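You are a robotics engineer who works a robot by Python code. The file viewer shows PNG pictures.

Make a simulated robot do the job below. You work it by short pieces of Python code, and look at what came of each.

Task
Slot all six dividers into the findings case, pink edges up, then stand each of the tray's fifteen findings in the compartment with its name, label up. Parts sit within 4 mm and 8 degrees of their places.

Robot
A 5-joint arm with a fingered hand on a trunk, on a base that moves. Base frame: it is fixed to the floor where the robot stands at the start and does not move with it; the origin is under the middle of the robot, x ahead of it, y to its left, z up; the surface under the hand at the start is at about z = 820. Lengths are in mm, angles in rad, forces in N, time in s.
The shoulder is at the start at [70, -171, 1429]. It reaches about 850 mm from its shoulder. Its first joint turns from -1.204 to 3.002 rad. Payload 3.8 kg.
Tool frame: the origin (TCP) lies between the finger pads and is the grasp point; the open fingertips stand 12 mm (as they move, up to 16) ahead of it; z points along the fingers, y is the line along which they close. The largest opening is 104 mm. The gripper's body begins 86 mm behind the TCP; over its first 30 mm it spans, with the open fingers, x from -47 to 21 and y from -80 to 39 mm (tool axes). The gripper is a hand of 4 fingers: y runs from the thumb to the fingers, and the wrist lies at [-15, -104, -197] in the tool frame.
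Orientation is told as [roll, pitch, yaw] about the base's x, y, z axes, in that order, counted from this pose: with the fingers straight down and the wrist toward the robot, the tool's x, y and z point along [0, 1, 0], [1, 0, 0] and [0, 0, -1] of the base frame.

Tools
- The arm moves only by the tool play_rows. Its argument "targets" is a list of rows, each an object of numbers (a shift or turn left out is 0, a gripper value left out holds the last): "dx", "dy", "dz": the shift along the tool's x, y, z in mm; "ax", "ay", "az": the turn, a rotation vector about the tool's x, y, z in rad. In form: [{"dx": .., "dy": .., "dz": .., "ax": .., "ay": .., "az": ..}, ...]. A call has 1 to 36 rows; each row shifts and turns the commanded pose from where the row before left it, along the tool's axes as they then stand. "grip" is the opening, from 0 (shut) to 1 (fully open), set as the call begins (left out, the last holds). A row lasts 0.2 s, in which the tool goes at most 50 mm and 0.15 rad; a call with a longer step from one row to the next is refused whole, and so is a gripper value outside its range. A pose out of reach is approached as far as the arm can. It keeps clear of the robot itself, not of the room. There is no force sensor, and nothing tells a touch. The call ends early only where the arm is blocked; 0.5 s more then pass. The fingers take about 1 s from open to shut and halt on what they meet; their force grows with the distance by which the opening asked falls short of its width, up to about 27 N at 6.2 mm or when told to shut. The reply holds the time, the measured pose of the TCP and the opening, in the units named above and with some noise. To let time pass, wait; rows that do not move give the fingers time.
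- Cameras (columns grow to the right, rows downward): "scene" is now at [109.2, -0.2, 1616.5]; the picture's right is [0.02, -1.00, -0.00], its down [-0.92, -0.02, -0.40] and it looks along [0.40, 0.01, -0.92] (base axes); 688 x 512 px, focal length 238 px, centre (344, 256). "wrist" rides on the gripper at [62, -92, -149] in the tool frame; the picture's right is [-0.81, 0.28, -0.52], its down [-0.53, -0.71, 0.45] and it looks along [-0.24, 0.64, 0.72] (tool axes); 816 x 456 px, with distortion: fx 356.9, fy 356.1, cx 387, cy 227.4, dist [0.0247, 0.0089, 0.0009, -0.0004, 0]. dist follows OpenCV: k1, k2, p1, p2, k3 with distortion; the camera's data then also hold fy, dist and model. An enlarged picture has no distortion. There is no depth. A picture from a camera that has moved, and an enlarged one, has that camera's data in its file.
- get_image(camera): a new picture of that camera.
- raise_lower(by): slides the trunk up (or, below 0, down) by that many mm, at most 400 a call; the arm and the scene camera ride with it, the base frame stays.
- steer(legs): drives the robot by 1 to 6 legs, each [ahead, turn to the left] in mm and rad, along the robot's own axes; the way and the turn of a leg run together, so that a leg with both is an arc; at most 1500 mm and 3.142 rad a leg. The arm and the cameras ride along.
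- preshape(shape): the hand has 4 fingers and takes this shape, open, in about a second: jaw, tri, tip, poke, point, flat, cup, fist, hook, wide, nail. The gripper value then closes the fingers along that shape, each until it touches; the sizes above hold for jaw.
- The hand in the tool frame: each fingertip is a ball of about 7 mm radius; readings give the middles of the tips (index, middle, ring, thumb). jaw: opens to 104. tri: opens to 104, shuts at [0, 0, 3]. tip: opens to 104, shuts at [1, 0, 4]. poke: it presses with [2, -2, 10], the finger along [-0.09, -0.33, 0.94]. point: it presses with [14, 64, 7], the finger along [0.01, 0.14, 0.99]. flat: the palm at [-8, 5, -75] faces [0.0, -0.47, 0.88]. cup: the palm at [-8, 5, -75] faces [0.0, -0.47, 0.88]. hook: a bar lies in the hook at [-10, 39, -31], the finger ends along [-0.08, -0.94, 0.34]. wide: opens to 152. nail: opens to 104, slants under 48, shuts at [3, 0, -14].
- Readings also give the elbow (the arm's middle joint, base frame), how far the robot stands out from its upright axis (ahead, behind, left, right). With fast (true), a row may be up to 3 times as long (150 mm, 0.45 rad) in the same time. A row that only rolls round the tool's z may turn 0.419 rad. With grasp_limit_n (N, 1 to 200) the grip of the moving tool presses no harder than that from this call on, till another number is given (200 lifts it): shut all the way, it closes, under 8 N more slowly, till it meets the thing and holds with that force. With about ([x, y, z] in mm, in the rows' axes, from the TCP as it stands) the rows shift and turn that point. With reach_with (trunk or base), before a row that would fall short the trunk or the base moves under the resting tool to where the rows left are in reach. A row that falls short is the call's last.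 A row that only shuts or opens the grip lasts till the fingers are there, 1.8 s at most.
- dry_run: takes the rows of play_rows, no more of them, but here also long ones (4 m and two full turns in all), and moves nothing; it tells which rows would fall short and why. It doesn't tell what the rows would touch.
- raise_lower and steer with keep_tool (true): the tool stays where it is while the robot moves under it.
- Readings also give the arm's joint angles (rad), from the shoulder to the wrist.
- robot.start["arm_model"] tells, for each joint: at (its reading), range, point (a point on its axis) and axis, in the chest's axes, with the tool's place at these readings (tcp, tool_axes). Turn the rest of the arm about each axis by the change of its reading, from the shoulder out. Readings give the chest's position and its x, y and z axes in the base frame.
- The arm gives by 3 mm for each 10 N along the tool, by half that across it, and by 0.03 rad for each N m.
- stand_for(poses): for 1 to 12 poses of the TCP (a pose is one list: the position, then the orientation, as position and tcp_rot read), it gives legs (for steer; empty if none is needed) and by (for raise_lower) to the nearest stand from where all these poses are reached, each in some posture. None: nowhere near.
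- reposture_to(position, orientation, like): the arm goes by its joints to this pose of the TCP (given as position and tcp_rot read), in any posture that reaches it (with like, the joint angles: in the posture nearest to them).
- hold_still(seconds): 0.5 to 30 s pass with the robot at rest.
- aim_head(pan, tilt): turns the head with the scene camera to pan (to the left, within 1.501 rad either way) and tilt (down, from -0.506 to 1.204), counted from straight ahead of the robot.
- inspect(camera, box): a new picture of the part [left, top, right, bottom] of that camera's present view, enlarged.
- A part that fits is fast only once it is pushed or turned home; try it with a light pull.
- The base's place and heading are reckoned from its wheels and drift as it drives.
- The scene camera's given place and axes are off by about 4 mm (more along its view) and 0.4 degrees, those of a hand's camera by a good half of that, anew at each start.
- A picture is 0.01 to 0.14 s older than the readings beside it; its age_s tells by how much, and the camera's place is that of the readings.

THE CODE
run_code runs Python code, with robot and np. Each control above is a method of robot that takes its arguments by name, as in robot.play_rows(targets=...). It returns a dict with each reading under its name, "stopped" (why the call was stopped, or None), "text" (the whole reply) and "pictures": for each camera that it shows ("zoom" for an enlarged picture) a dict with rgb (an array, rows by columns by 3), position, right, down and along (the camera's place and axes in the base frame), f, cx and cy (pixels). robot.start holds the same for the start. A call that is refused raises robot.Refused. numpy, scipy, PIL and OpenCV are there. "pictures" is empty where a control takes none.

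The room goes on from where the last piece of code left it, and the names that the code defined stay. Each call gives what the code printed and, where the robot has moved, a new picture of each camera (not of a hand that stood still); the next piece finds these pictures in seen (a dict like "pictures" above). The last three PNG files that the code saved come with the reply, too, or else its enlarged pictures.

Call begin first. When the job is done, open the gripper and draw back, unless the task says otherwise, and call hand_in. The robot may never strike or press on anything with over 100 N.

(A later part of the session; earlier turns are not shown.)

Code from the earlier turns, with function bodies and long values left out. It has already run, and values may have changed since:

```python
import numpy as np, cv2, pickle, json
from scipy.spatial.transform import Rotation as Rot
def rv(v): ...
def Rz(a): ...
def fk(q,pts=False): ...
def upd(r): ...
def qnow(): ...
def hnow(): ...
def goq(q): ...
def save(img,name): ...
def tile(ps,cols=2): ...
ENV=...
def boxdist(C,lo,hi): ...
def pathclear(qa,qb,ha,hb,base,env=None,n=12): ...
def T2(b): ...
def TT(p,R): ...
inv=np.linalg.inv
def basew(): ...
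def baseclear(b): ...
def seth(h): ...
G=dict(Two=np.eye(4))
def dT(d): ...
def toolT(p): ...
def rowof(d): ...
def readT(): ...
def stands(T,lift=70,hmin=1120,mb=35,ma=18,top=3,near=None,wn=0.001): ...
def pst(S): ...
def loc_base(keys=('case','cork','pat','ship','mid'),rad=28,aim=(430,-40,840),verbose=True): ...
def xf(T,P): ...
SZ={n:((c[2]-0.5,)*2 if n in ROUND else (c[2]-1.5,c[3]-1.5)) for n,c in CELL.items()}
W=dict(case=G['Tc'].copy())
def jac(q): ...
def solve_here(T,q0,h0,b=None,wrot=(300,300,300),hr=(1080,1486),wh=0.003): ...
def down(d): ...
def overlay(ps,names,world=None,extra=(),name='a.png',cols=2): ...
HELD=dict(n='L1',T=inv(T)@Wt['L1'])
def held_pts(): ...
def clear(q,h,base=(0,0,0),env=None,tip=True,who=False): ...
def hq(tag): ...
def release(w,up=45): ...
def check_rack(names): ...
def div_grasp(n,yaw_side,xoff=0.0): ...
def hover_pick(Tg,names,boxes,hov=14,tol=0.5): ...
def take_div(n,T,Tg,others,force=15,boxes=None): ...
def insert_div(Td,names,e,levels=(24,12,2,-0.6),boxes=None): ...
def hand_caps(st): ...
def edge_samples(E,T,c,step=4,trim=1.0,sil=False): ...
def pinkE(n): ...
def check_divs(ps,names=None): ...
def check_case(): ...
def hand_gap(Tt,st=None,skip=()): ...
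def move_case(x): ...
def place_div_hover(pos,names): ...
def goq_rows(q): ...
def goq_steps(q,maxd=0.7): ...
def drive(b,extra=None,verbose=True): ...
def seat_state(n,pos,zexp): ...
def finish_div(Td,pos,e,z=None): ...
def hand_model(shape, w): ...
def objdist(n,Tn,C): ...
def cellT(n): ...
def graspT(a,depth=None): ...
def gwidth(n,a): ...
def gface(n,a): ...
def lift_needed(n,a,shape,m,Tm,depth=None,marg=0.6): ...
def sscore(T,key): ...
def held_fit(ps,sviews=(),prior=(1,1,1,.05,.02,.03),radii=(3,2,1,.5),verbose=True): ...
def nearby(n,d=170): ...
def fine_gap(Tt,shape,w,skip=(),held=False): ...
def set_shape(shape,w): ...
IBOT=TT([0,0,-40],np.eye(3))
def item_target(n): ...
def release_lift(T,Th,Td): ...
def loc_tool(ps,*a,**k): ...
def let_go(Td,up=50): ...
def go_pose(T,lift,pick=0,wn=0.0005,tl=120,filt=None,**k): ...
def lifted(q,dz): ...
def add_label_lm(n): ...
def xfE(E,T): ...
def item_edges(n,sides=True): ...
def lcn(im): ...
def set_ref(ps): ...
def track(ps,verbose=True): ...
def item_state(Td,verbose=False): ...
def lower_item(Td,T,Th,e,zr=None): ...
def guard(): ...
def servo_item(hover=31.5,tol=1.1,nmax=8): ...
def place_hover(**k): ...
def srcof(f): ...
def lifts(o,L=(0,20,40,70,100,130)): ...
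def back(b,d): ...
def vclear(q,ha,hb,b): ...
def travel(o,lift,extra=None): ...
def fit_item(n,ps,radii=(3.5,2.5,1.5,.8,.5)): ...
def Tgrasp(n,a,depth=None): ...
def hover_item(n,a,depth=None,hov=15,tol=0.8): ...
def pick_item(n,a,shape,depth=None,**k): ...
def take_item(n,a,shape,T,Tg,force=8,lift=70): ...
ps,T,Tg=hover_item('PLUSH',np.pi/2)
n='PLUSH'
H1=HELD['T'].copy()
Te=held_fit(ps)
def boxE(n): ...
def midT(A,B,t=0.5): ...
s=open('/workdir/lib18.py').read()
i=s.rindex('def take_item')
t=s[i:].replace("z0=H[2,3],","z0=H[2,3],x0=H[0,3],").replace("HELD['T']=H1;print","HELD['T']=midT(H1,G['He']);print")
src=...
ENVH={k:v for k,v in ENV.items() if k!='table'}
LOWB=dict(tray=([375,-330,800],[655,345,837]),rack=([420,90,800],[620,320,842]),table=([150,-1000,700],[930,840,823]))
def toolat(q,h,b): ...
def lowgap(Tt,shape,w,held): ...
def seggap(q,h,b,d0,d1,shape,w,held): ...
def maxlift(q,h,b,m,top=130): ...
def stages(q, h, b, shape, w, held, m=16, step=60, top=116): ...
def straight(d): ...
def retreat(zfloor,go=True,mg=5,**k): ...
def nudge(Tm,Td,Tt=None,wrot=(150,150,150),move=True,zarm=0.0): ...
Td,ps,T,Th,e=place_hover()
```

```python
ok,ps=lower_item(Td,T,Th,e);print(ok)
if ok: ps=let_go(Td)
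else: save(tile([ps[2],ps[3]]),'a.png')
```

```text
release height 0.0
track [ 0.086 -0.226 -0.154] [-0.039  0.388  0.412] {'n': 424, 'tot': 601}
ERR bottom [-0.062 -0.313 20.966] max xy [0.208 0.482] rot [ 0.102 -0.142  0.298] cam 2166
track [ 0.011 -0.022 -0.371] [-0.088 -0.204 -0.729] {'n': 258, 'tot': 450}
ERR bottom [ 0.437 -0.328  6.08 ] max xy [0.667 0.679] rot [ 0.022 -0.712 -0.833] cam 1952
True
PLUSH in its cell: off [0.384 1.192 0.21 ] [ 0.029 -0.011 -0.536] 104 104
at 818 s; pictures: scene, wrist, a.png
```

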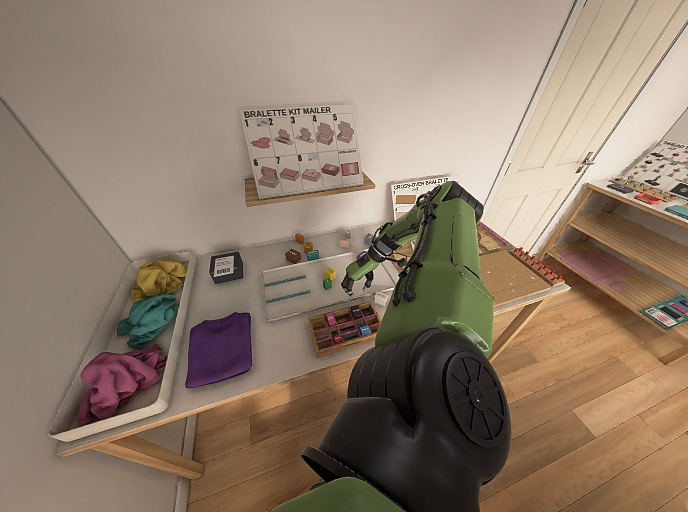

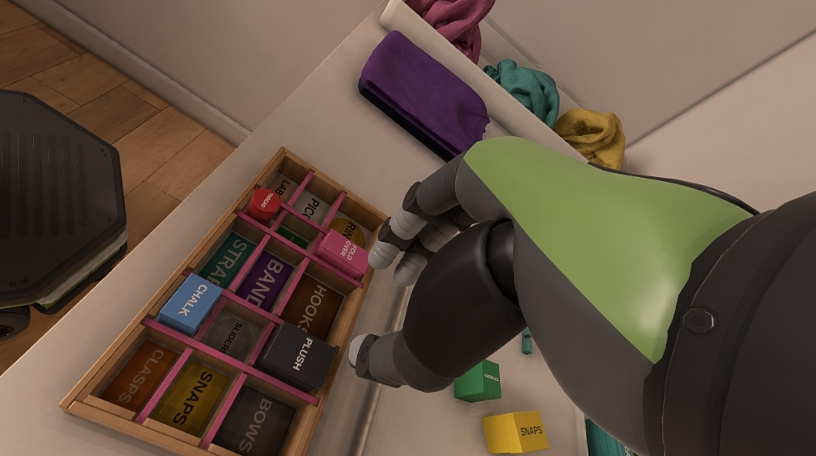

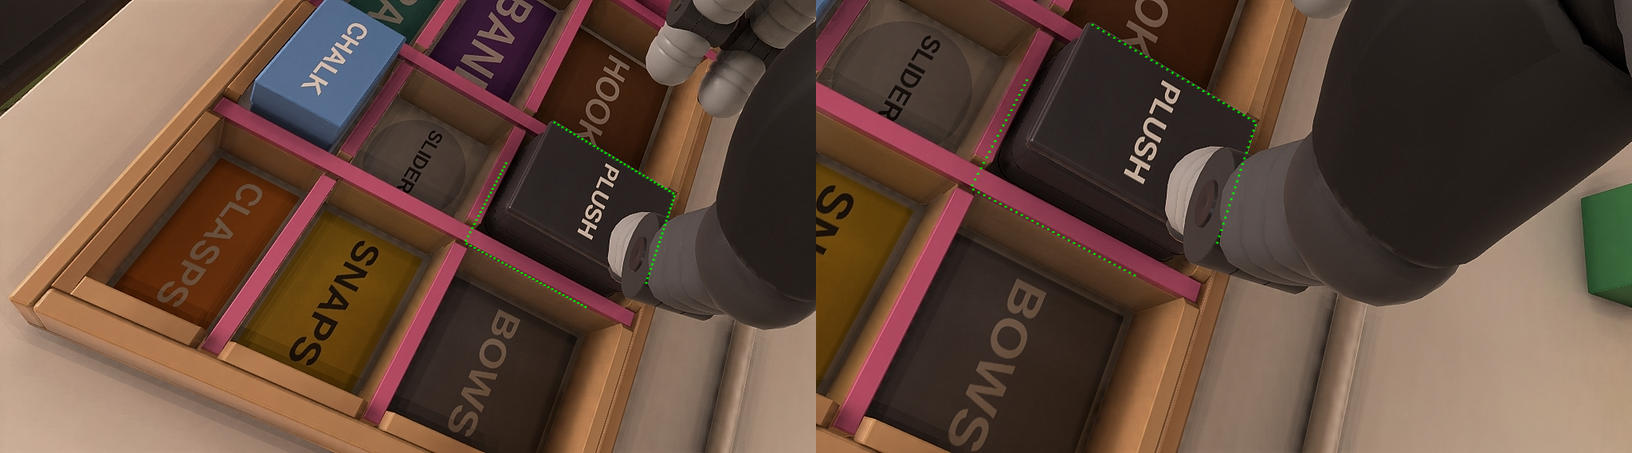

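```python
src='''
import io,contextlib
def quiet(f,*a,**k):
    with contextlib.redirect_stdout(io.StringIO()): return f(*a,**k)
def far_plan(n,a,shape,depth=None,top=8,m=16):
    Tg=Tgrasp(n,a,depth);w=gwidth(n,a);S=stands(Tg,60,up=22,mb=25,ma=10,top=top,near=basew(),wn=0.0002)
    for o in S:
        st=quiet(stages,o['q'],o['h'],o['b'],shape,w+9,False,m=m);o['st']=st
        o['gin']=min(seggap(o['q'],o['h']+l,o['b'],d0,d1,shape,w+9,False)[0] for l,d0,d1 in st)
        Wn=W.pop(n);HELD.update(n=n,T=inv(Tg)@Wn)
        try: o['gout']=min(seggap(o['q'],o['h']+l,o['b'],d0,d1,shape,w,True)[0] for l,d0,d1 in st)
        finally: W[n]=Wn;HELD.clear()
        o['bpre']=baseclear(back(o['b'],st[-1][2]))
        pst([o]);print('     stages',[s[0] for s in st],'in',o['gin'],'out',o['gout'],'base',round(o['bpre']))
    return S
'''
open('/workdir/lib19.py','a').write(src);exec(src)
PLAN={}
for n,a in (('STRAP',0),('HOOKS',0),('RINGS',np.radians(-158)),('BOWS',np.pi),('LABELS',np.pi),('CLASPS',0)):
    print(n,fine_gap(Tgrasp(n,a),'tri',gwidth(n,a)+9));PLAN[n]=far_plan(n,a,'tri',top=4)
```

```text
STRAP [(2.9, 'RINGS'), (3.9, 'STRAP'), (39.6, 'HOOKS')]
  b [-13. 329.] 47 q [-1.04  1.52  1.09  0.06  2.15] h 1301 score 2.52 arm 45 base 91 self 152 room 7.1 dh 10 dq 0.04
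     stages [78, 116] in (64.4, 'STRAP') out (47.2, 'HOOKS') base 133
  b [-53. 253.] 64 q [-1.05  1.32  0.89  0.12  2.21] h 1326 score 2.50 arm 45 base 99 self 135 room 4.5 dh 12 dq 0.05
     stages [78, 114, 116] in (64.4, 'STRAP') out (47.2, 'HOOKS') base 154
  b [-68. 185.] 80 q [-1.01  1.1   0.66  0.2   2.24] h 1351 score 2.46 arm 45 base 92 self 113 room 4.2 dh 15 dq 0.05
     stages [78, 88, 88, 106, 116] in (64.8, 'STRAP') out (47.2, 'HOOKS') base 139
  b [-75. 120.] 96 q [-0.98  0.91  0.35  0.36  2.32] h 1349 score 2.29 arm 45 base 74 self 92 room 4.0 dh 18 dq 0.06
     stages [78, 48, 30, 24, 20, 0, 0, 0, 0] in (-11.7, 'BOWS') out (-19.5, 'BOWS') base 26
HOOKS [(3.9, 'HOOKS'), (16.3, 'RINGS'), (34.1, 'STRAP')]
  b [-89. 199.] 55 q [ 0.61  0.8   0.4  -1.02  1.34] h 1343 score 2.07 arm 22 base 152 self 169 room 4.0 dh 21 dq 0.07
     stages [28, 44, 96, 116] in (14.4, 'STRAP') out (-6.6, 'STRAP') base 257
  b [-78. 322.] 45 q [ 0.66  0.78  0.35 -0.9   1.18] h 1344 score 2.06 arm 22 base 147 self 172 room 4.1 dh 20 dq 0.08
     stages [28, 58, 110, 116] in (14.4, 'STRAP') out (0.4, 'STRAP') base 289
  b [-84.  61.] 68 q [ 0.63  0.83  0.33 -1.09  1.49] h 1339 score 2.06 arm 22 base 126 self 170 room 4.1 dh 21 dq 0.07
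     stages [28, 32, 44, 94, 116] in (15.7, 'STRAP') out (-10.7, 'STRAP') base 220
  b [ 19. 334.] 31 q [ 0.32  0.64  1.22 -1.37  1.24] h 1322 score 2.00 arm 22 base 93 self 138 room 4.1 dh 25 dq 0.08
     stages [28, 84, 116] in (14.4, 'STRAP') out (10.2, 'STRAP') base 192
RINGS [(4.4, 'RINGS'), (17.0, 'HOOKS'), (23.2, 'STRAP')]
  b [ -7. 194.] 42 q [ 0.48  0.71  0.87 -1.27  1.29] h 1319 score 1.96 arm 18 base 100 self 156 room 4.1 dh 26 dq 0.08
     stages [20, 20, 46, 116] in (7.3, 'STRAP') out (-11.0, 'STRAP') base 238
  b [ 19. 293.] 32 q [ 0.49  0.67  0.89 -1.19  1.15] h 1323 score 1.94 arm 18 base 97 self 156 room 4.2 dh 25 dq 0.08
     stages [20, 24, 74, 116] in (7.3, 'STRAP') out (-11.1, 'STRAP') base 252
  b [-34.  94.] 52 q [ 0.55  0.76  0.79 -1.33  1.36] h 1296 score 1.90 arm 17 base 107 self 163 room 4.1 dh 31 dq 0.09
     stages [20, 18, 28, 94, 116] in (5.3, 'STRAP') out (-10.7, 'STRAP') base 260
  b [-54.  -3.] 64 q [ 0.64  0.84  0.51 -1.26  1.43] h 1292 score 1.83 arm 12 base 104 self 172 room 4.4 dh 30 dq 0.08
     stages [16, 16, 16, 32, 92, 0, 0, 0, 0] in (-17.7, 'BAND') out (-17.7, 'BAND') base 292
BOWS [(3.9, 'BOWS'), (57.9, 'SLIDERS'), (72.8, 'LABELS')]
  b [ -12. -131.] 49 q [-0.96  1.67  1.11  0.31  1.88] h 1251 score 2.62 arm 54 base 95 self 163 room 14.1 dh 12 dq 0.05
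     stages [0, 0, 0, 0, 0, 0, 0, 0, 0] in (-13.6, 'BOWS') out (-1.0, 'table') base 320
  b [ -31. -229.] 60 q [-0.98  1.62  1.1   0.21  1.98] h 1270 score 2.60 arm 54 base 95 self 160 room 13.8 dh 11 dq 0.04
     stages [0, 0, 0, 0, 0, 0, 0, 0, 0] in (-13.6, 'BOWS') out (-1.0, 'table') base 195
  b [ -37. -345.] 67 q [-1.05  1.68  1.15  0.09  2.17] h 1270 score 2.58 arm 54 base 89 self 164 room 9.4 dh 10 dq 0.04
     stages [0, 0, 0, 0, 0, 0, 0, 0, 0] in (-12.0, 'BOWS') out (-1.0, 'table') base 92
  b [ -61. -410.] 85 q [-1.05  1.42  0.83  0.24  2.18] h 1290 score 2.52 arm 54 base 92 self 144 room 6.1 dh 13 dq 0.05
     stages [0, 0, 0, 0, 0, 0, 0, 0, 0] in (-12.0, 'BOWS') out (-1.0, 'table') base -56
LABELS [(3.9, 'LABELS'), (20.6, 'SLIDERS'), (71.2, 'BOWS')]
  b [-73. -85.] 50 q [ 0.68  0.72  0.39 -0.84  1.02] h 1345 score 1.99 arm 19 base 153 self 173 room 4.1 dh 20 dq 0.09
     stages [24, 38, 0, 0, 0, 0, 0, 0, 0] in (9.0, 'BAND') out (-14.7, 'tray') base 390
  b [ -75. -182.] 60 q [ 0.66  0.77  0.36 -0.89  1.15] h 1344 score 1.98 arm 19 base 136 self 172 room 4.1 dh 20 dq 0.08
     stages [24, 30, 0, 0, 0, 0, 0, 0, 0] in (-5.6, 'BOWS') out (-11.8, 'tray') base 246
  b [-68.  11.] 39 q [ 0.76  0.67  0.43 -0.84  0.84] h 1323 score 1.97 arm 19 base 173 self 178 room 4.1 dh 22 dq 0.10
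     stages [24, 46, 116] in (11.2, 'LABELS') out (13.8, 'BAND') base 268
  b [ -48. -321.] 73 q [ 0.61  0.8   0.4  -1.02  1.34] h 1343 score 1.95 arm 19 base 91 self 169 room 4.0 dh 21 dq 0.07
     stages [24, 24, 24, 0, 0, 0, 0, 0, 0] in (6.0, 'BOWS') out (-12.7, 'BOWS') base 57
CLASPS [(3.9, 'CLASPS'), (53.0, 'RINGS'), (71.6, 'HOOKS')]
  b [ 58. 312.] 33 q [ 0.7   0.72  0.76 -1.21  0.98] h 1252 score 1.43 arm 11 base 54 self 174 room 4.0 dh 42 dq 0.11
     stages [0, 14, 8, 22, 98, 116] in (-4.7, 'RINGS') out (-13.1, 'RINGS') base 309
  b [ 44. 207.] 43 q [ 0.64  0.75  0.82 -1.31  1.13] h 1254 score 1.40 arm 12 base 46 self 170 room 4.0 dh 43 dq 0.11
     stages [0, 14, 8, 12, 48, 116] in (-2.4, 'RINGS') out (-0.6, 'table') base 272
  b [44. 95.] 52 q [ 0.6   0.78  0.84 -1.4   1.28] h 1258 score 1.21 arm 11 base 27 self 168 room 3.8 dh 44 dq 0.11
     stages [0, 14, 6, 8, 20, 60, 116] in (1.4, 'CLASPS') out (-0.6, 'table') base 253
  b [ 22. -10.] 65 q [ 0.72  0.89  0.68 -1.44  1.32] h 1211 score 0.33 arm 13 base 27 self 176 room 1.7 dh 77 dq 0.18
     stages [0, 14, 6, 8, 8, 12, 0, 0, 0] in (-11.6, 'BOWS') out (-11.4, 'LABELS') base 225
at 818 s; pictures: none, as the robot has not moved
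```

```python
src='''
ENVO={k:ENV[k] for k in ('shelf','br1','br2')}
def maxlift(q,h,b,m,top=130):
    l=0
    while l<top and h+l+2<=1486 and clear(q,h+l+2,b,ENVO)>=m: l+=2
    return l
def approach(n,a,shape,o,depth=None,dw=9,m=16,mg=3,Tg=None):
    Tg=Tgrasp(n,a,depth) if Tg is None else Tg;w=gwidth(n,a)+dw;l,_,D=o['st'][-1]
    travel(dict(b=back(o['b'],D),q=o['q'],h=o['h']),l);loc_base();set_shape(shape,w)
    b=basew();u=np.array([np.cos(b[2]),np.sin(b[2])]);D=float((Tg[:2,3]-toolat(o['q'],o['h'],b)[:2,3])@u);be=back(b,-D)
    q,h,ep,er=solve_here(Tg,o['q'],o['h'],b=be);print('D',D,'q',q,'h',h,ep,er,'base clear',baseclear(be))
    if np.abs(er).max()>0.6 or np.abs(ep).max()>1 or baseclear(be)<15: raise RuntimeError('ik off')
    S=stages(q,h,be,shape,w,False,m=m)
    if min(seggap(q,h+l,be,d0,d1,shape,w,False)[0][0] for l,d0,d1 in S)<mg: raise RuntimeError('approach tight')
    hh=min(1486,h+maxlift(q,h,b,30,116))
    if hh>hnow(): seth(hh)
    if pathclear(qnow(),q,hnow(),hnow(),b)<12: raise RuntimeError('path low')
    goq(q)
    for l,d0,d1 in S[::-1]:
        left=float((be[:2]-basew()[:2])@u)
        if d0>=left-2: continue
        if abs(h+l-hnow())>1.5: seth(h+l)
        straight(left-d0)
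    upd(robot.hold_still(seconds=0.4));print('arrived',(inv(Tg)@readT())[:3,3],'shelf',clear(qnow(),hnow(),basew(),ENVO))
'''
open('/workdir/lib19.py','a').write(src);exec(src)
n='STRAP';S=far_plan(n,0,'tri',top=1)
approach(n,0,'tri',S[0],dw=8,m=25)
ps,T,Tg=hover_item(n,0,hov=17)
print(fine_gap(Tg,'tri',31))
```

```text
b [-13. 329.] 47 q [-1.04  1.52  1.09  0.06  2.15] h 1301 score 2.52 arm 45 base 91 self 152 room 7.1 dh 10 dq 0.04
     stages [78, 116] in (64.4, 'STRAP') out (47.2, 'HOOKS') base 133
Traceback (most recent call last):
  File "code123", line 28, in <module>
    approach(n,0,'tri',S[0],dw=8,m=25)
    ~~~~~~~~^^^^^^^^^^^^^^^^^^^^^^^^^^
RuntimeError: no travel plan
at 818 s; pictures: none, as the robot has not moved
```

```python
s=open('/workdir/lib19.py').read();i=s.rindex('def approach');t=s[i:].replace("l,_,D=o['st'][-1]\n","l,_,D=o['st'][-1];D+=100\n")
open('/workdir/lib19.py','w').write(s[:i]+t);exec(t)
approach(n,0,'tri',S[0],dw=8,m=25)
ps,T,Tg=hover_item(n,0,hov=17)
print(fine_gap(Tg,'tri',31))
```

```text
legs [[0.0, -0.355], [185.938, 0.0], [0.0, 0.428]]
base [-118.787  215.831    0.827] wanted [-122.247  212.286    0.815]
loc {'RINGS': 1, 'cork': 14, 'SNAPS': 1, 'ship': 3, 'CLASPS': 1, 'STRAP': 1, 'pat': 3, 'HOOKS': 1} rms 0.11 dn [-0.    -0.009 -0.03   0.039  0.038 -0.034] base [-121.23   213.429    0.827]
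D 150.20026080015936 q [-1.052  1.533  1.071  0.074  2.175] h 1297.295619930821 [-0.  0.  0.] [-0. -0. -0.] base clear 96.61916583806193
  lift 54 from 0 to 60 ((40.4, 'STRAP'), (25.09126136687142, 'shelf', 11)) base 138
  lift 114 from 60 to 120 ((100.6, 'STRAP'), (31.49573294001766, 'shelf', 14)) base 180
  lift 116 from 120 to 120 ((106.2, 'SNAPS'), (63.65354130933342, 'shelf', 14)) base 180
Traceback (most recent call last):
  File "code124", line 3, in <module>
    approach(n,0,'tri',S[0],dw=8,m=25)
    ~~~~~~~~^^^^^^^^^^^^^^^^^^^^^^^^^^
Refused: 0.4 is not a number from 0.5 to 30
at 835 s; pictures: scene, wrist, 1771_zoom.png, 1772_zoom.png, 1773_zoom.png
```

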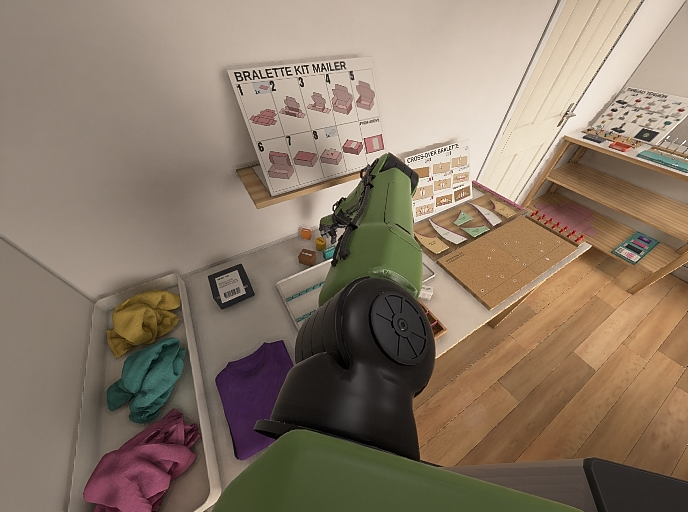

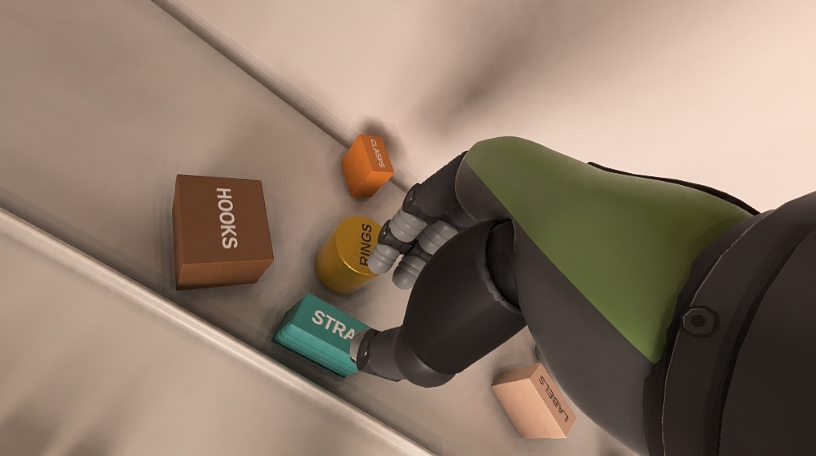

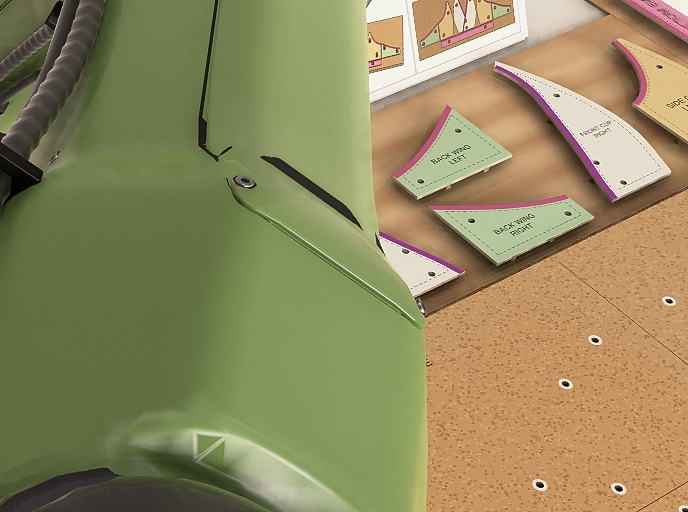

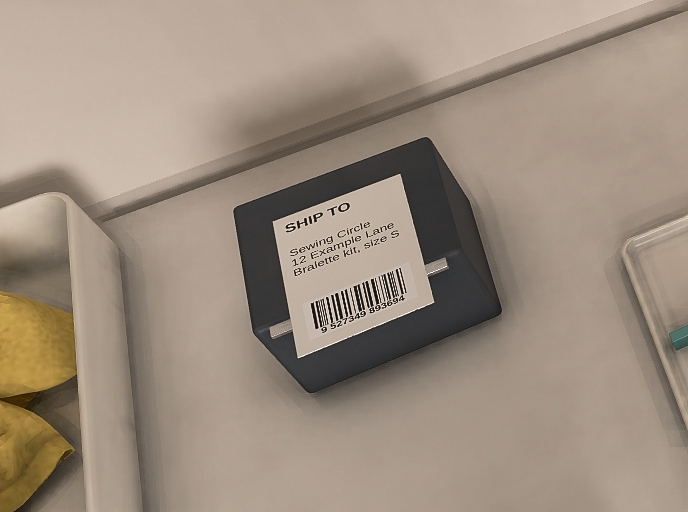

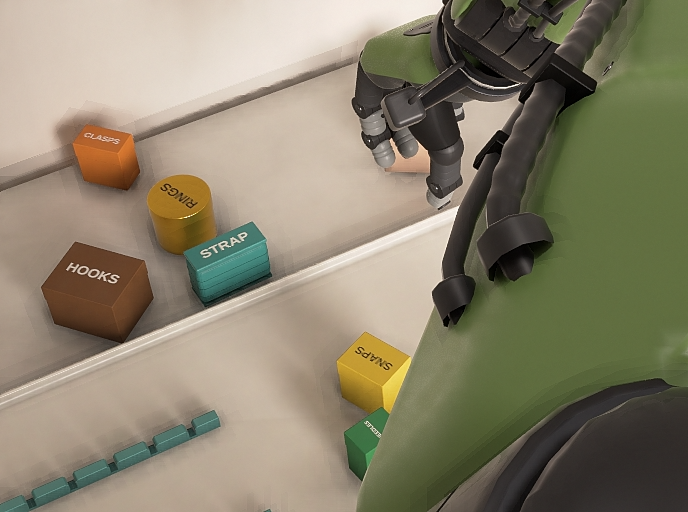

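```python
s=open('/workdir/lib19.py').read();i=s.rindex('def approach');t=s[i:].replace("seconds=0.4));","seconds=0.5));loc_base();")
open('/workdir/lib19.py','w').write(s[:i]+t);exec(t)
upd(robot.hold_still(seconds=0.5));loc_base();print((inv(Tgrasp(n,0))@readT())[:3,3])
down(20)
ps,T,Tg=hover_item(n,0,hov=17)
print(fine_gap(Tg,'tri',31))
```

```text
loc {'RINGS': 1, 'cork': 22, 'ship': 3, 'PICOT': 1, 'CLASPS': 1, 'pat': 7, 'HOOKS': 1} rms 0.12 dn [-0.001 -0.005 -0.016  0.008  0.205 -0.2  ] base [-19.543 325.217   0.827]
[  0.408   0.111 -53.451]
item STRAP [-0.939  0.498  0.9  ] 0.29 98 98 0.57 tool [702.18  27.29 895.28   0.02  -0.08   4.39]
nudge ep [ -1.192   1.068 -33.032] ew [ 0.08  -0.023  0.058] dq [-0.002  0.     0.007 -0.007  0.002] arm dz -1.2 left [-0.    -0.001  0.001]
item STRAP [0.595 0.448 0.91 ] 0.2 86 88 0.76 tool [702.    29.35 877.9    0.    -0.02   4.22]
[(3.4, 'STRAP'), (3.6, 'RINGS'), (38.4, 'HOOKS')]
at 839 s; pictures: scene, wrist, b.png
```

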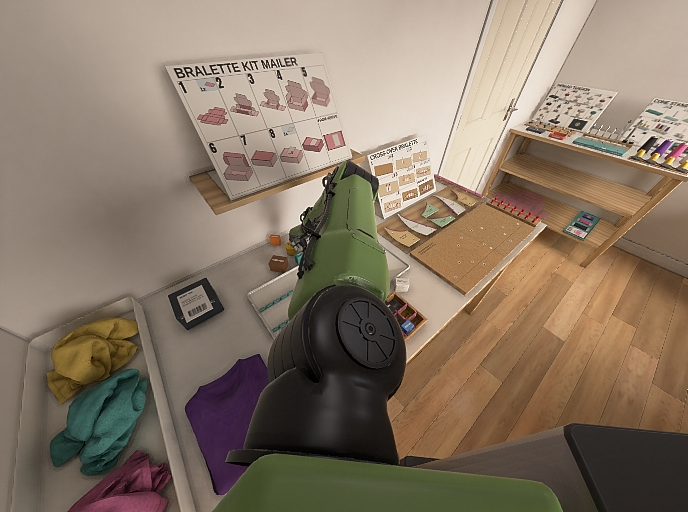

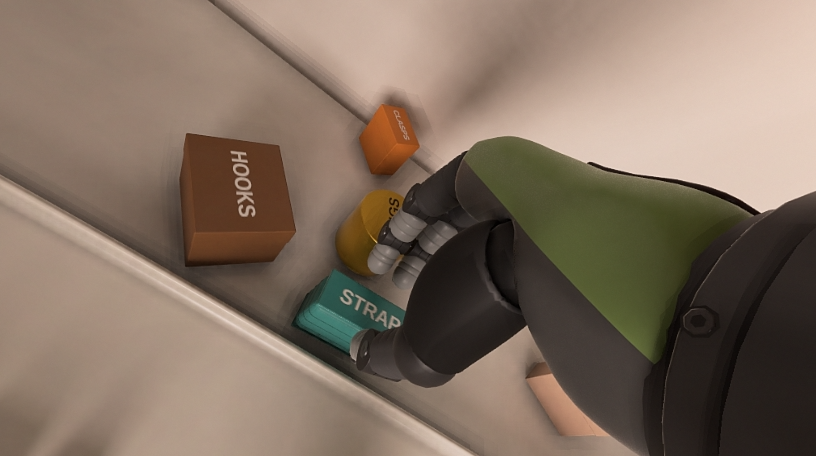

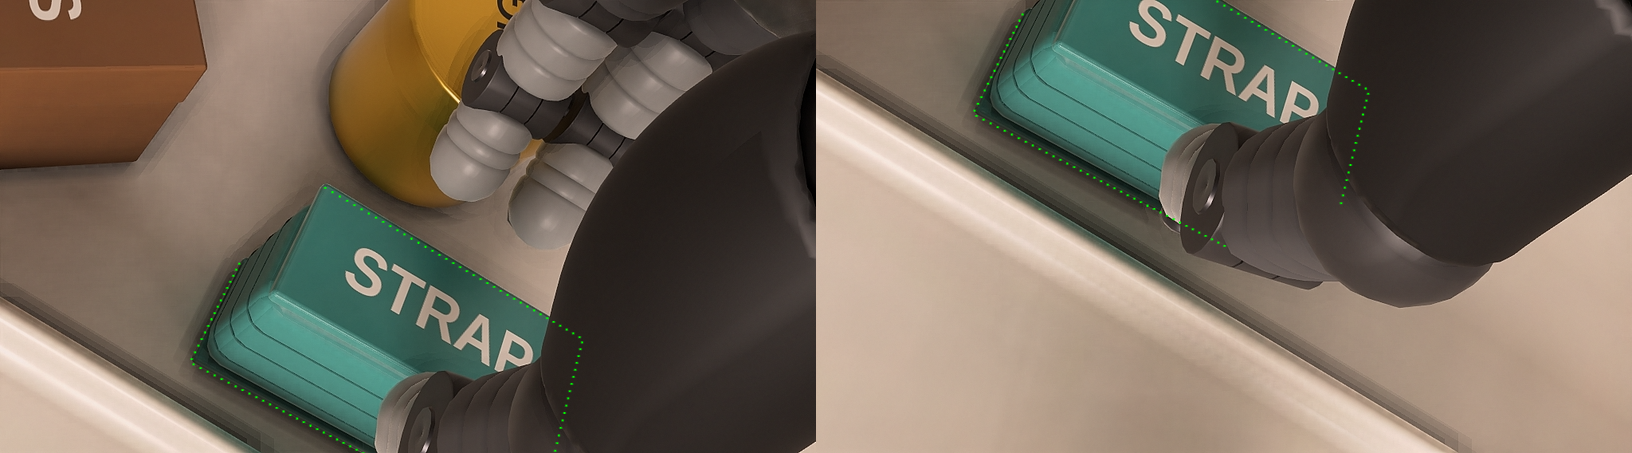

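```python
t=srcof(item_edges).replace("s=0.25 if sp else 0.08","s=-0.1 if sp else 0.08");open('/workdir/lib19.py','a').write('\n'+t);exec(t)
ps,Th=take_item(n,0,'tri',T,Tg,lift=50)
```

```text
item STRAP [-0.279  0.003 -0.508] -0.59 46 46 0.33 tool [700.02  27.69 862.92   0.03   0.01   4.29]
item in tool [1.052 1.33  1.077]
ref points [447, 323]
opening 20.5 width 23.0 [[9.2, 17.0, 4.1], [-8.2, 17.2, 3.7], [-25.6, -6.6, -61.5], [-0.5, -18.1, 3.0]]
tracked [-1.725 -0.072  1.504] [ 0.938  0.283 -0.975] {'n': 645, 'tot': 711}
tracked [-1.736 -0.065  1.515] [ 0.96   0.177 -0.969] {'n': 617, 'tot': 702}
tracked [-1.729 -0.066  1.509] [ 0.94   0.208 -0.973] {'n': 618, 'tot': 700}
held [-0.809 -0.232 -0.056] up in tool [-0.003  0.007 -1.   ] moved [ 0.212 -1.807 -0.346] [-0.714  0.179 -0.208] 83 83 0.37
edge fit bottom minus tracked [ 0.086 -2.305 -0.343]
ref points [392, 290]
opening 20.5
at 843 s; pictures: scene, wrist, a.png
```

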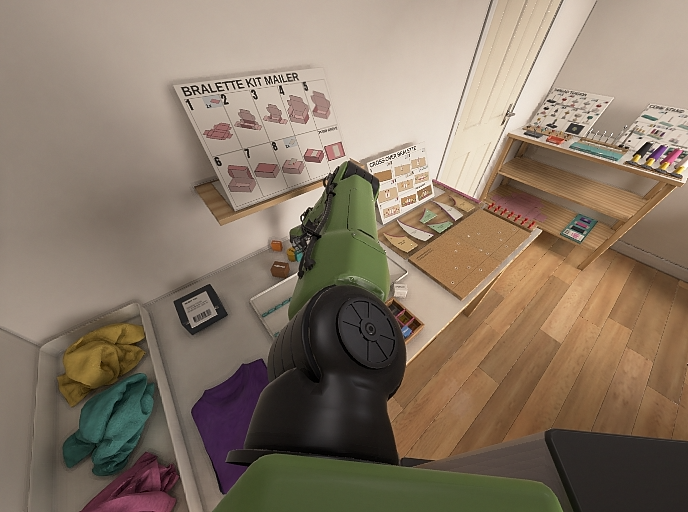

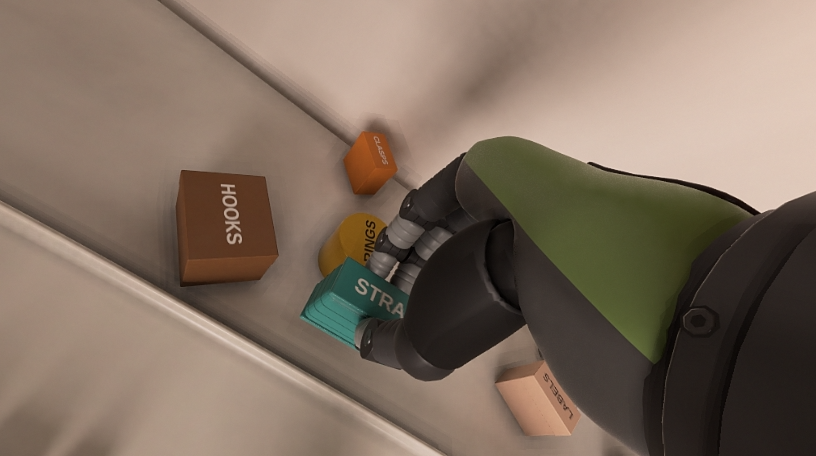

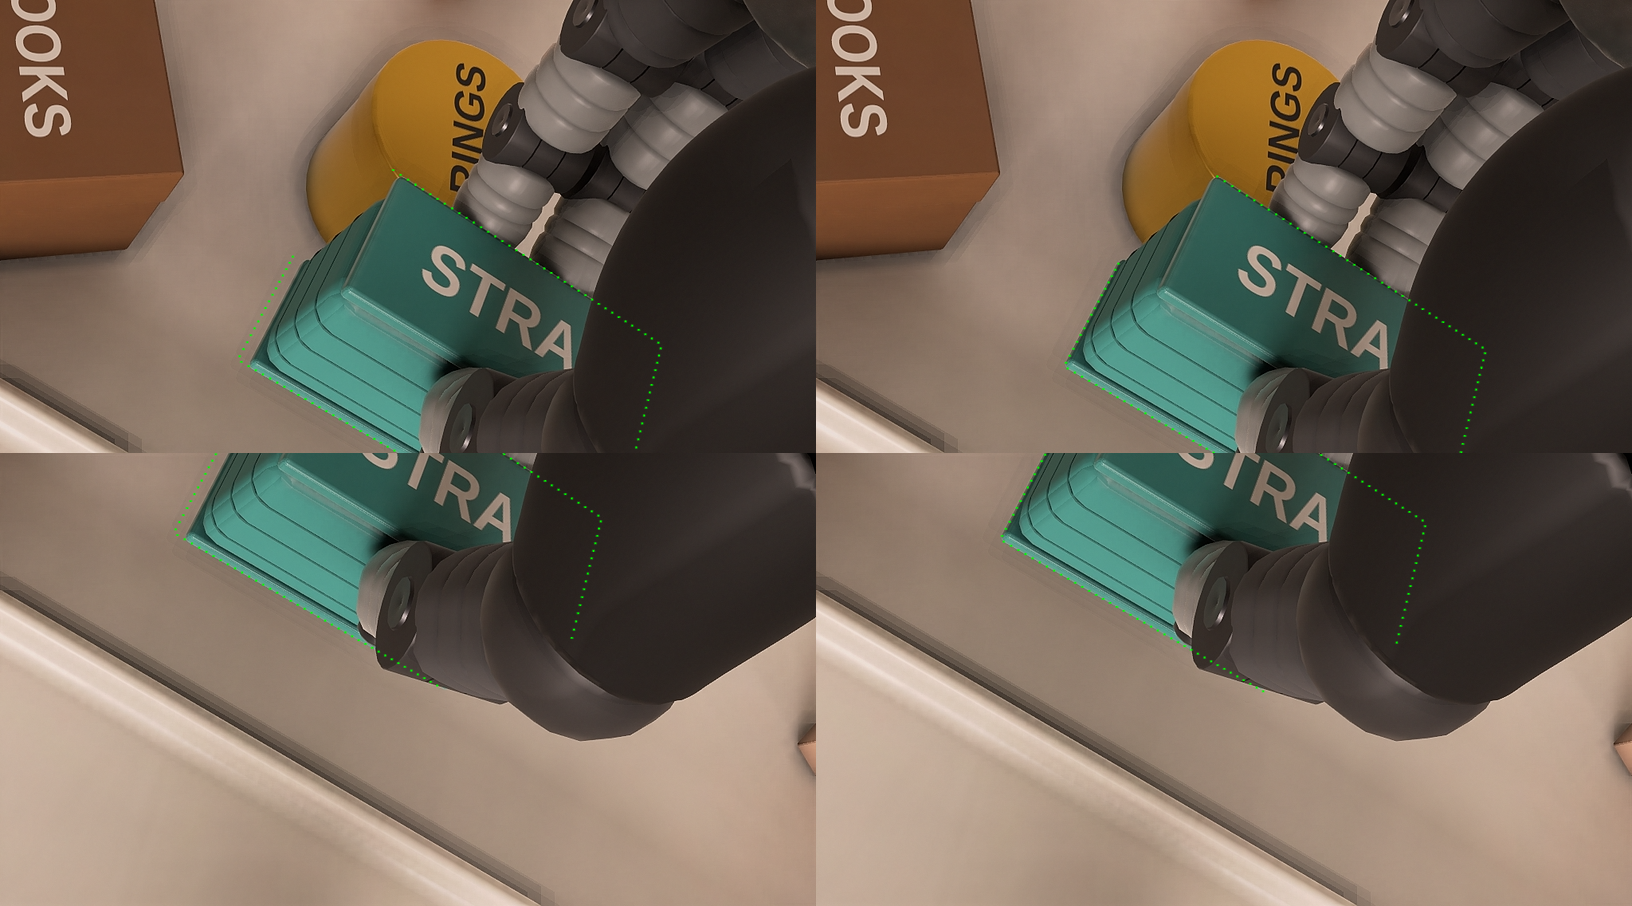

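```python
HELD['T']=G['He'].copy();HELD['x0']=HELD['T'][0,3];HELD['z0']=HELD['T'][2,3];Th=held_fit(ps);set_ref(ps)
s=open('/workdir/lib18.py').read();i=s.rindex('def take_item');t=s[i:]
t=t.replace("down(T[2,3]-Tg[2,3]);ps=wbox(IB);T=fit_item(n,ps,(2,1.2,.8,.5));","dz=T[2,3]-Tg[2,3];down(dz);ps=wbox(IB);W[n][:2,3]+=toolT(ps[0])[:2,3]-T[:2,3];T=fit_item(n,ps,(3,2,1.2,.8,.5));")
open('/workdir/lib18.py','w').write(s[:i]+t);exec(t)
retreat(822.3,m=25);straight(-60)
Td,ps,T,Th,e=place_hover()
overlay([ps[2],ps[3]],[],extra=[(boxE(n),Th)])
```

```text
held [-1.283 -0.283 -0.082] up in tool [-0.017  0.006 -1.   ] moved [-0.039 -0.475  0.027] [ 0.781 -0.041  0.317] 81 81 0.21
ref points [374, 287]
  lift 52 from 0 to 60 ((29.8, 'HOOKS'), (25.399796344676517, 'shelf', 11)) base 137
  lift 112 from 60 to 120 ((75.7, 'SNAPS'), (31.900681334804915, 'shelf', 14)) base 178
  lift 116 from 120 to 120 ((79.3, 'SNAPS'), (62.68676712798404, 'shelf', 14)) base 178
  b [-391.  243.] 37 q [-1.05  1.64  1.61 -0.4   2.17] h 1324 score 2.79 arm 150 base 227 self 161 room 5.4 dh 7 dq 0.06
legs [[0.0, -1.03], [-254.934, 0.0], [0.0, 0.854]]
base [-399.918  235.837    0.65 ] wanted [-390.725  243.138    0.651]
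loc {'RINGS': 1, 'SNAPS': 1, 'BAND': 2, 'ship': 3, 'HOOKS': 1} rms 0.12 dn [ 0.001  0.009  0.021 -0.008  0.007 -0.006] base [-388.874  241.038    0.648]
track [ 0.301 -0.389 -0.737] [-0.237 -0.483  0.37 ] {'n': 608, 'tot': 657}
ik q [-1.057  1.657  1.627 -0.42   2.17 ] h 1325.1 ep [-0. -0. -0.] er [-0.  0. -0.] clear (256.6822977747192, 'cork', 12)
track [ 0.337 -0.307 -0.791] [-0.656 -0.266 -0.253] {'n': 602, 'tot': 656}
ERR bottom [ 0.649 -0.067 54.946] max xy [1.155 0.3  ] rot [-0.409  0.137 -0.887] cam 2090
nudge ep [ -0.517   0.053 -54.948] ew [ 0.409 -0.137  0.887] dq [ 0.017 -0.021 -0.005  0.017 -0.034] arm dz -0.3 left [ 0.085 -0.106  0.057]
track [ 0.325 -0.297 -0.77 ] [-0.62  -0.282 -0.252] {'n': 605, 'tot': 653}
ERR bottom [-0.044 -0.176 30.949] max xy [0.091 0.195] rot [-0.306  0.167 -0.094] cam 1799
at 865 s; pictures: scene, wrist, a.png
```

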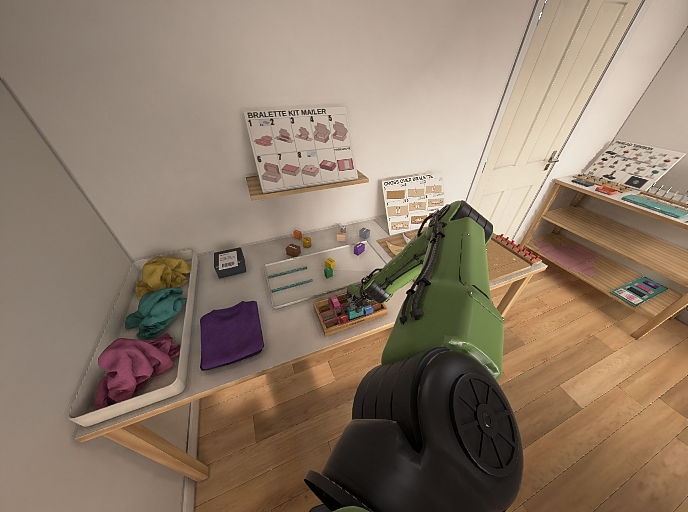

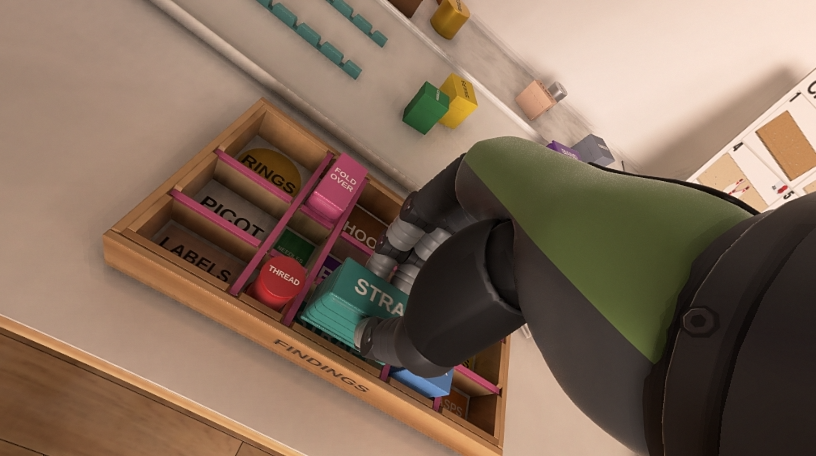

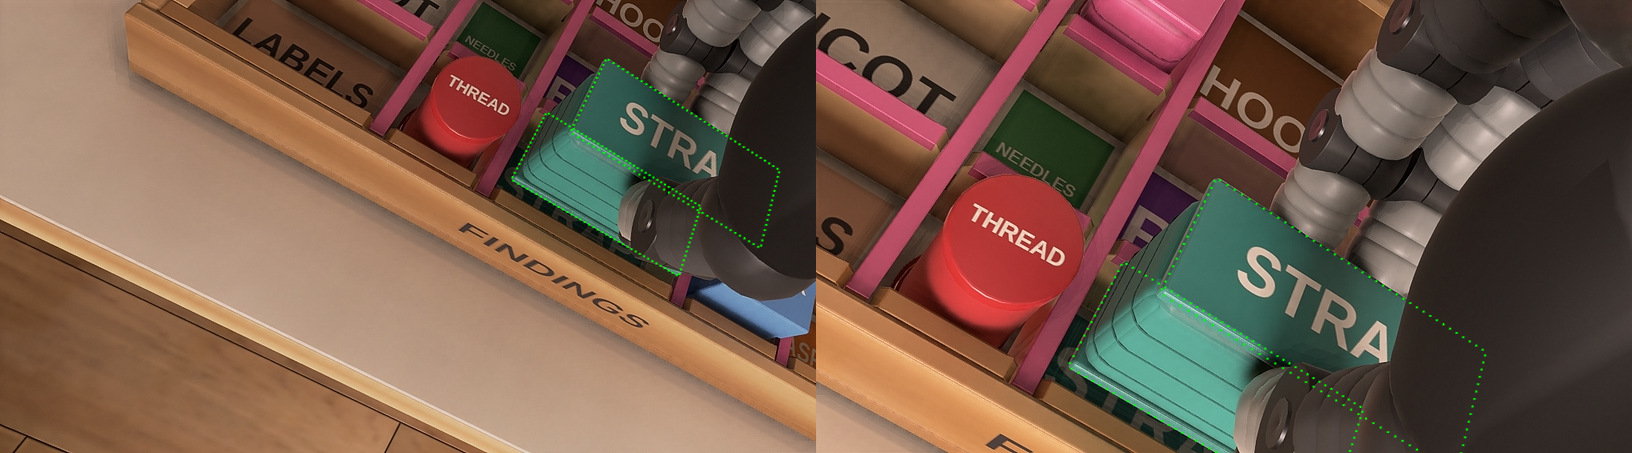

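```python
ok,ps=lower_item(Td,T,Th,e);print(ok)
if ok: ps=let_go(Td)
else: save(tile([ps[2],ps[3]]),'a.png')
for n,a in (('HOOKS',0),):
    print(n,fine_gap(Tgrasp(n,a),'tri',gwidth(n,a)+9));PLAN[n]=far_plan(n,a,'tri',top=6)
```

```text
release height 0.0
track [ 0.311 -0.291 -0.751] [-0.583 -0.215 -0.254] {'n': 591, 'tot': 644}
ERR bottom [ 0.216  0.171 21.904] max xy [0.362 0.3  ] rot [-0.246  0.23  -0.083] cam 1673
track [ 0.339 -0.563 -0.787] [-0.352 -0.736  0.516] {'n': 462, 'tot': 518}
ERR bottom [ 0.39  -0.42   5.635] max xy [0.707 0.554] rot [ 0.008 -0.333  0.634] cam 1375
True
STRAP in its cell: off [0.108 0.003 0.014] [-0.034 -0.001  1.678] 88 88
HOOKS [(3.9, 'HOOKS'), (16.3, 'RINGS'), (72.6, 'CLASPS')]
  b [-84. 293.] 48 q [ 0.66  0.79  0.34 -0.92  1.21] h 1343 score 2.05 arm 22 base 161 self 172 room 4.0 dh 20 dq 0.08
     stages [28, 54, 106, 116] in (17.6, 'HOOKS') out (13.3, 'tray') base 284
  b [-94. 181.] 58 q [ 0.63  0.81  0.37 -1.02  1.35] h 1338 score 2.04 arm 22 base 152 self 170 room 4.2 dh 21 dq 0.07
     stages [28, 42, 94, 116] in (16.4, 'HOOKS') out (13.3, 'tray') base 252
  b [-84.  61.] 68 q [ 0.63  0.83  0.33 -1.09  1.49] h 1339 score 2.03 arm 22 base 126 self 170 room 4.1 dh 21 dq 0.07
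     stages [28, 32, 44, 94, 116] in (15.8, 'HOOKS') out (13.3, 'RINGS') base 220
  b [-46. 369.] 35 q [ 0.56  0.7   0.7  -1.08  1.13] h 1331 score 2.02 arm 22 base 91 self 163 room 4.2 dh 23 dq 0.08
     stages [28, 74, 116] in (17.0, 'HOOKS') out (13.3, 'tray') base 167
  b [ 11. 245.] 38 q [ 0.32  0.66  1.35 -1.57  1.34] h 1287 score 1.92 arm 22 base 89 self 139 room 4.3 dh 32 dq 0.09
     stages [28, 68, 116] in (17.8, 'HOOKS') out (13.3, 'tray') base 184
  b [-71. -70.] 77 q [ 0.68  0.88  0.47 -1.36  1.55] h 1276 score 1.87 arm 22 base 104 self 174 room 4.4 dh 34 dq 0.09
     stages [28, 26, 26, 40, 62, 94, 106, 116] in (12.5, 'RINGS') out (1.6, 'RINGS') base 207
at 871 s; pictures: scene, wrist, a.png
```

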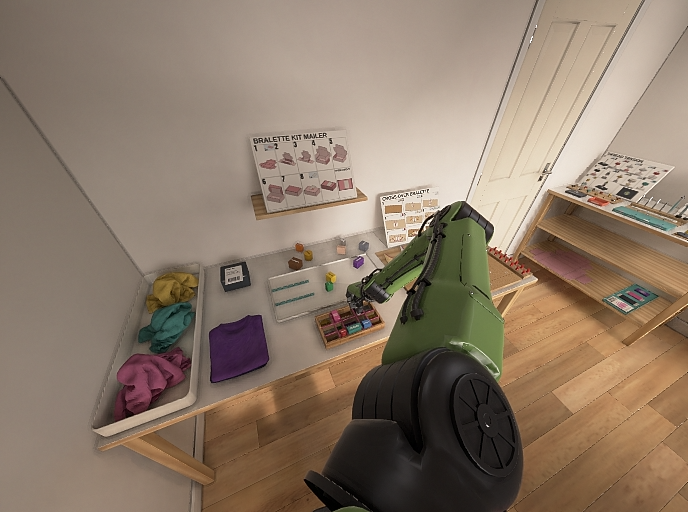

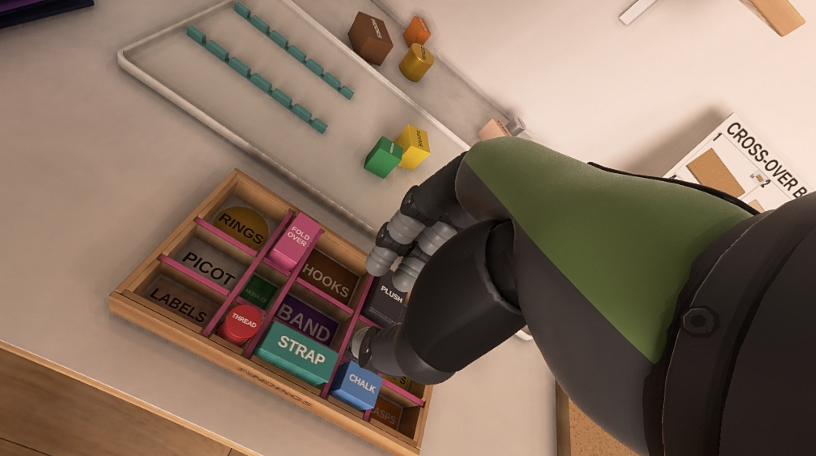

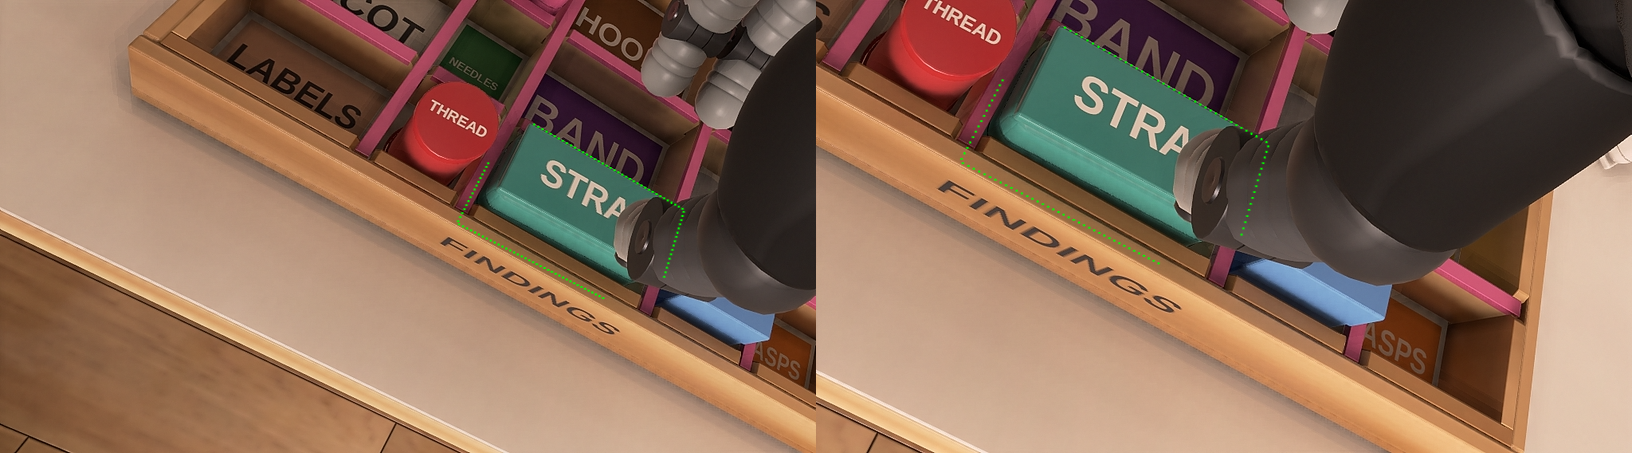

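```python
n='HOOKS';approach(n,0,'tri',PLAN[n][0],m=18)
ps,T,Tg=hover_item(n,0)
print(fine_gap(Tg,'tri',gwidth(n,0)+9),clear(qnow(),hnow(),basew(),ENVO,who=True))
```

```text
legs [[-200.0, 0.0], [0.0, -0.769], [279.465, 0.0], [0.0, 0.956]]
base [-267.402   90.756    0.83 ] wanted [-271.822   85.343    0.835]
loc {'BOWS': 2, 'RINGS': 1, 'cork': 17, 'ship': 3, 'CLASPS': 1, 'SLIDERS': 1, 'pat': 7, 'HOOKS': 1} rms 0.09 dn [-0.001  0.002  0.005  0.035  0.149 -0.189] base [-269.083   91.922    0.835]
D 272.8252035478676 q [ 0.664  0.795  0.336 -0.915  1.207] h 1340.0972666030468 [-0.  0.  0.] [-0.  0.  0.] base clear 162.06574475745458
  lift 24 from 0 to 60 ((13.9, 'HOOKS'), (19.87358138959759, 'shelf', 11)) base 203
  lift 50 from 60 to 120 ((46.1, 'RINGS'), (24.24343610839992, 'shelf', 11)) base 245
  lift 106 from 120 to 180 ((89.9, 'SNAPS'), (30.08009624051573, 'shelf', 16)) base 286
  lift 116 from 180 to 180 ((99.7, 'SNAPS'), (60.3411616534309, 'shelf', 16)) base 286
loc {'BOWS': 1, 'cork': 24, 'BAND': 1, 'ship': 3, 'LABELS': 1, 'pat': 7} rms 0.11 dn [-0.001  0.003  0.008  0.069  0.144 -0.145] base [-85.891 292.753   0.838]
arrived [  1.489  -2.003 -25.38 ] shelf 17.075727768705093
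item HOOKS [-1.567  0.512  0.245] 0.04 118 118 0.51 tool [720.72 122.12 885.9    0.06   0.13 -48.53]
nudge ep [  1.378   0.433 -24.337] ew [-0.13  -0.062  0.227] dq [-0.002  0.003  0.017 -0.018  0.003] arm dz 3.8 left [-0.01  -0.007  0.005]
item HOOKS [-0.174  0.509  1.817] 0.3 104 113 0.81 tool [722.61 122.55 877.69  -0.06  -0.03 -48.54]
[(3.9, 'HOOKS'), (18.2, 'RINGS'), (73.6, 'CLASPS')] (26.206689023003392, 'shelf', 11)
at 901 s; pictures: scene, wrist, b.png
```

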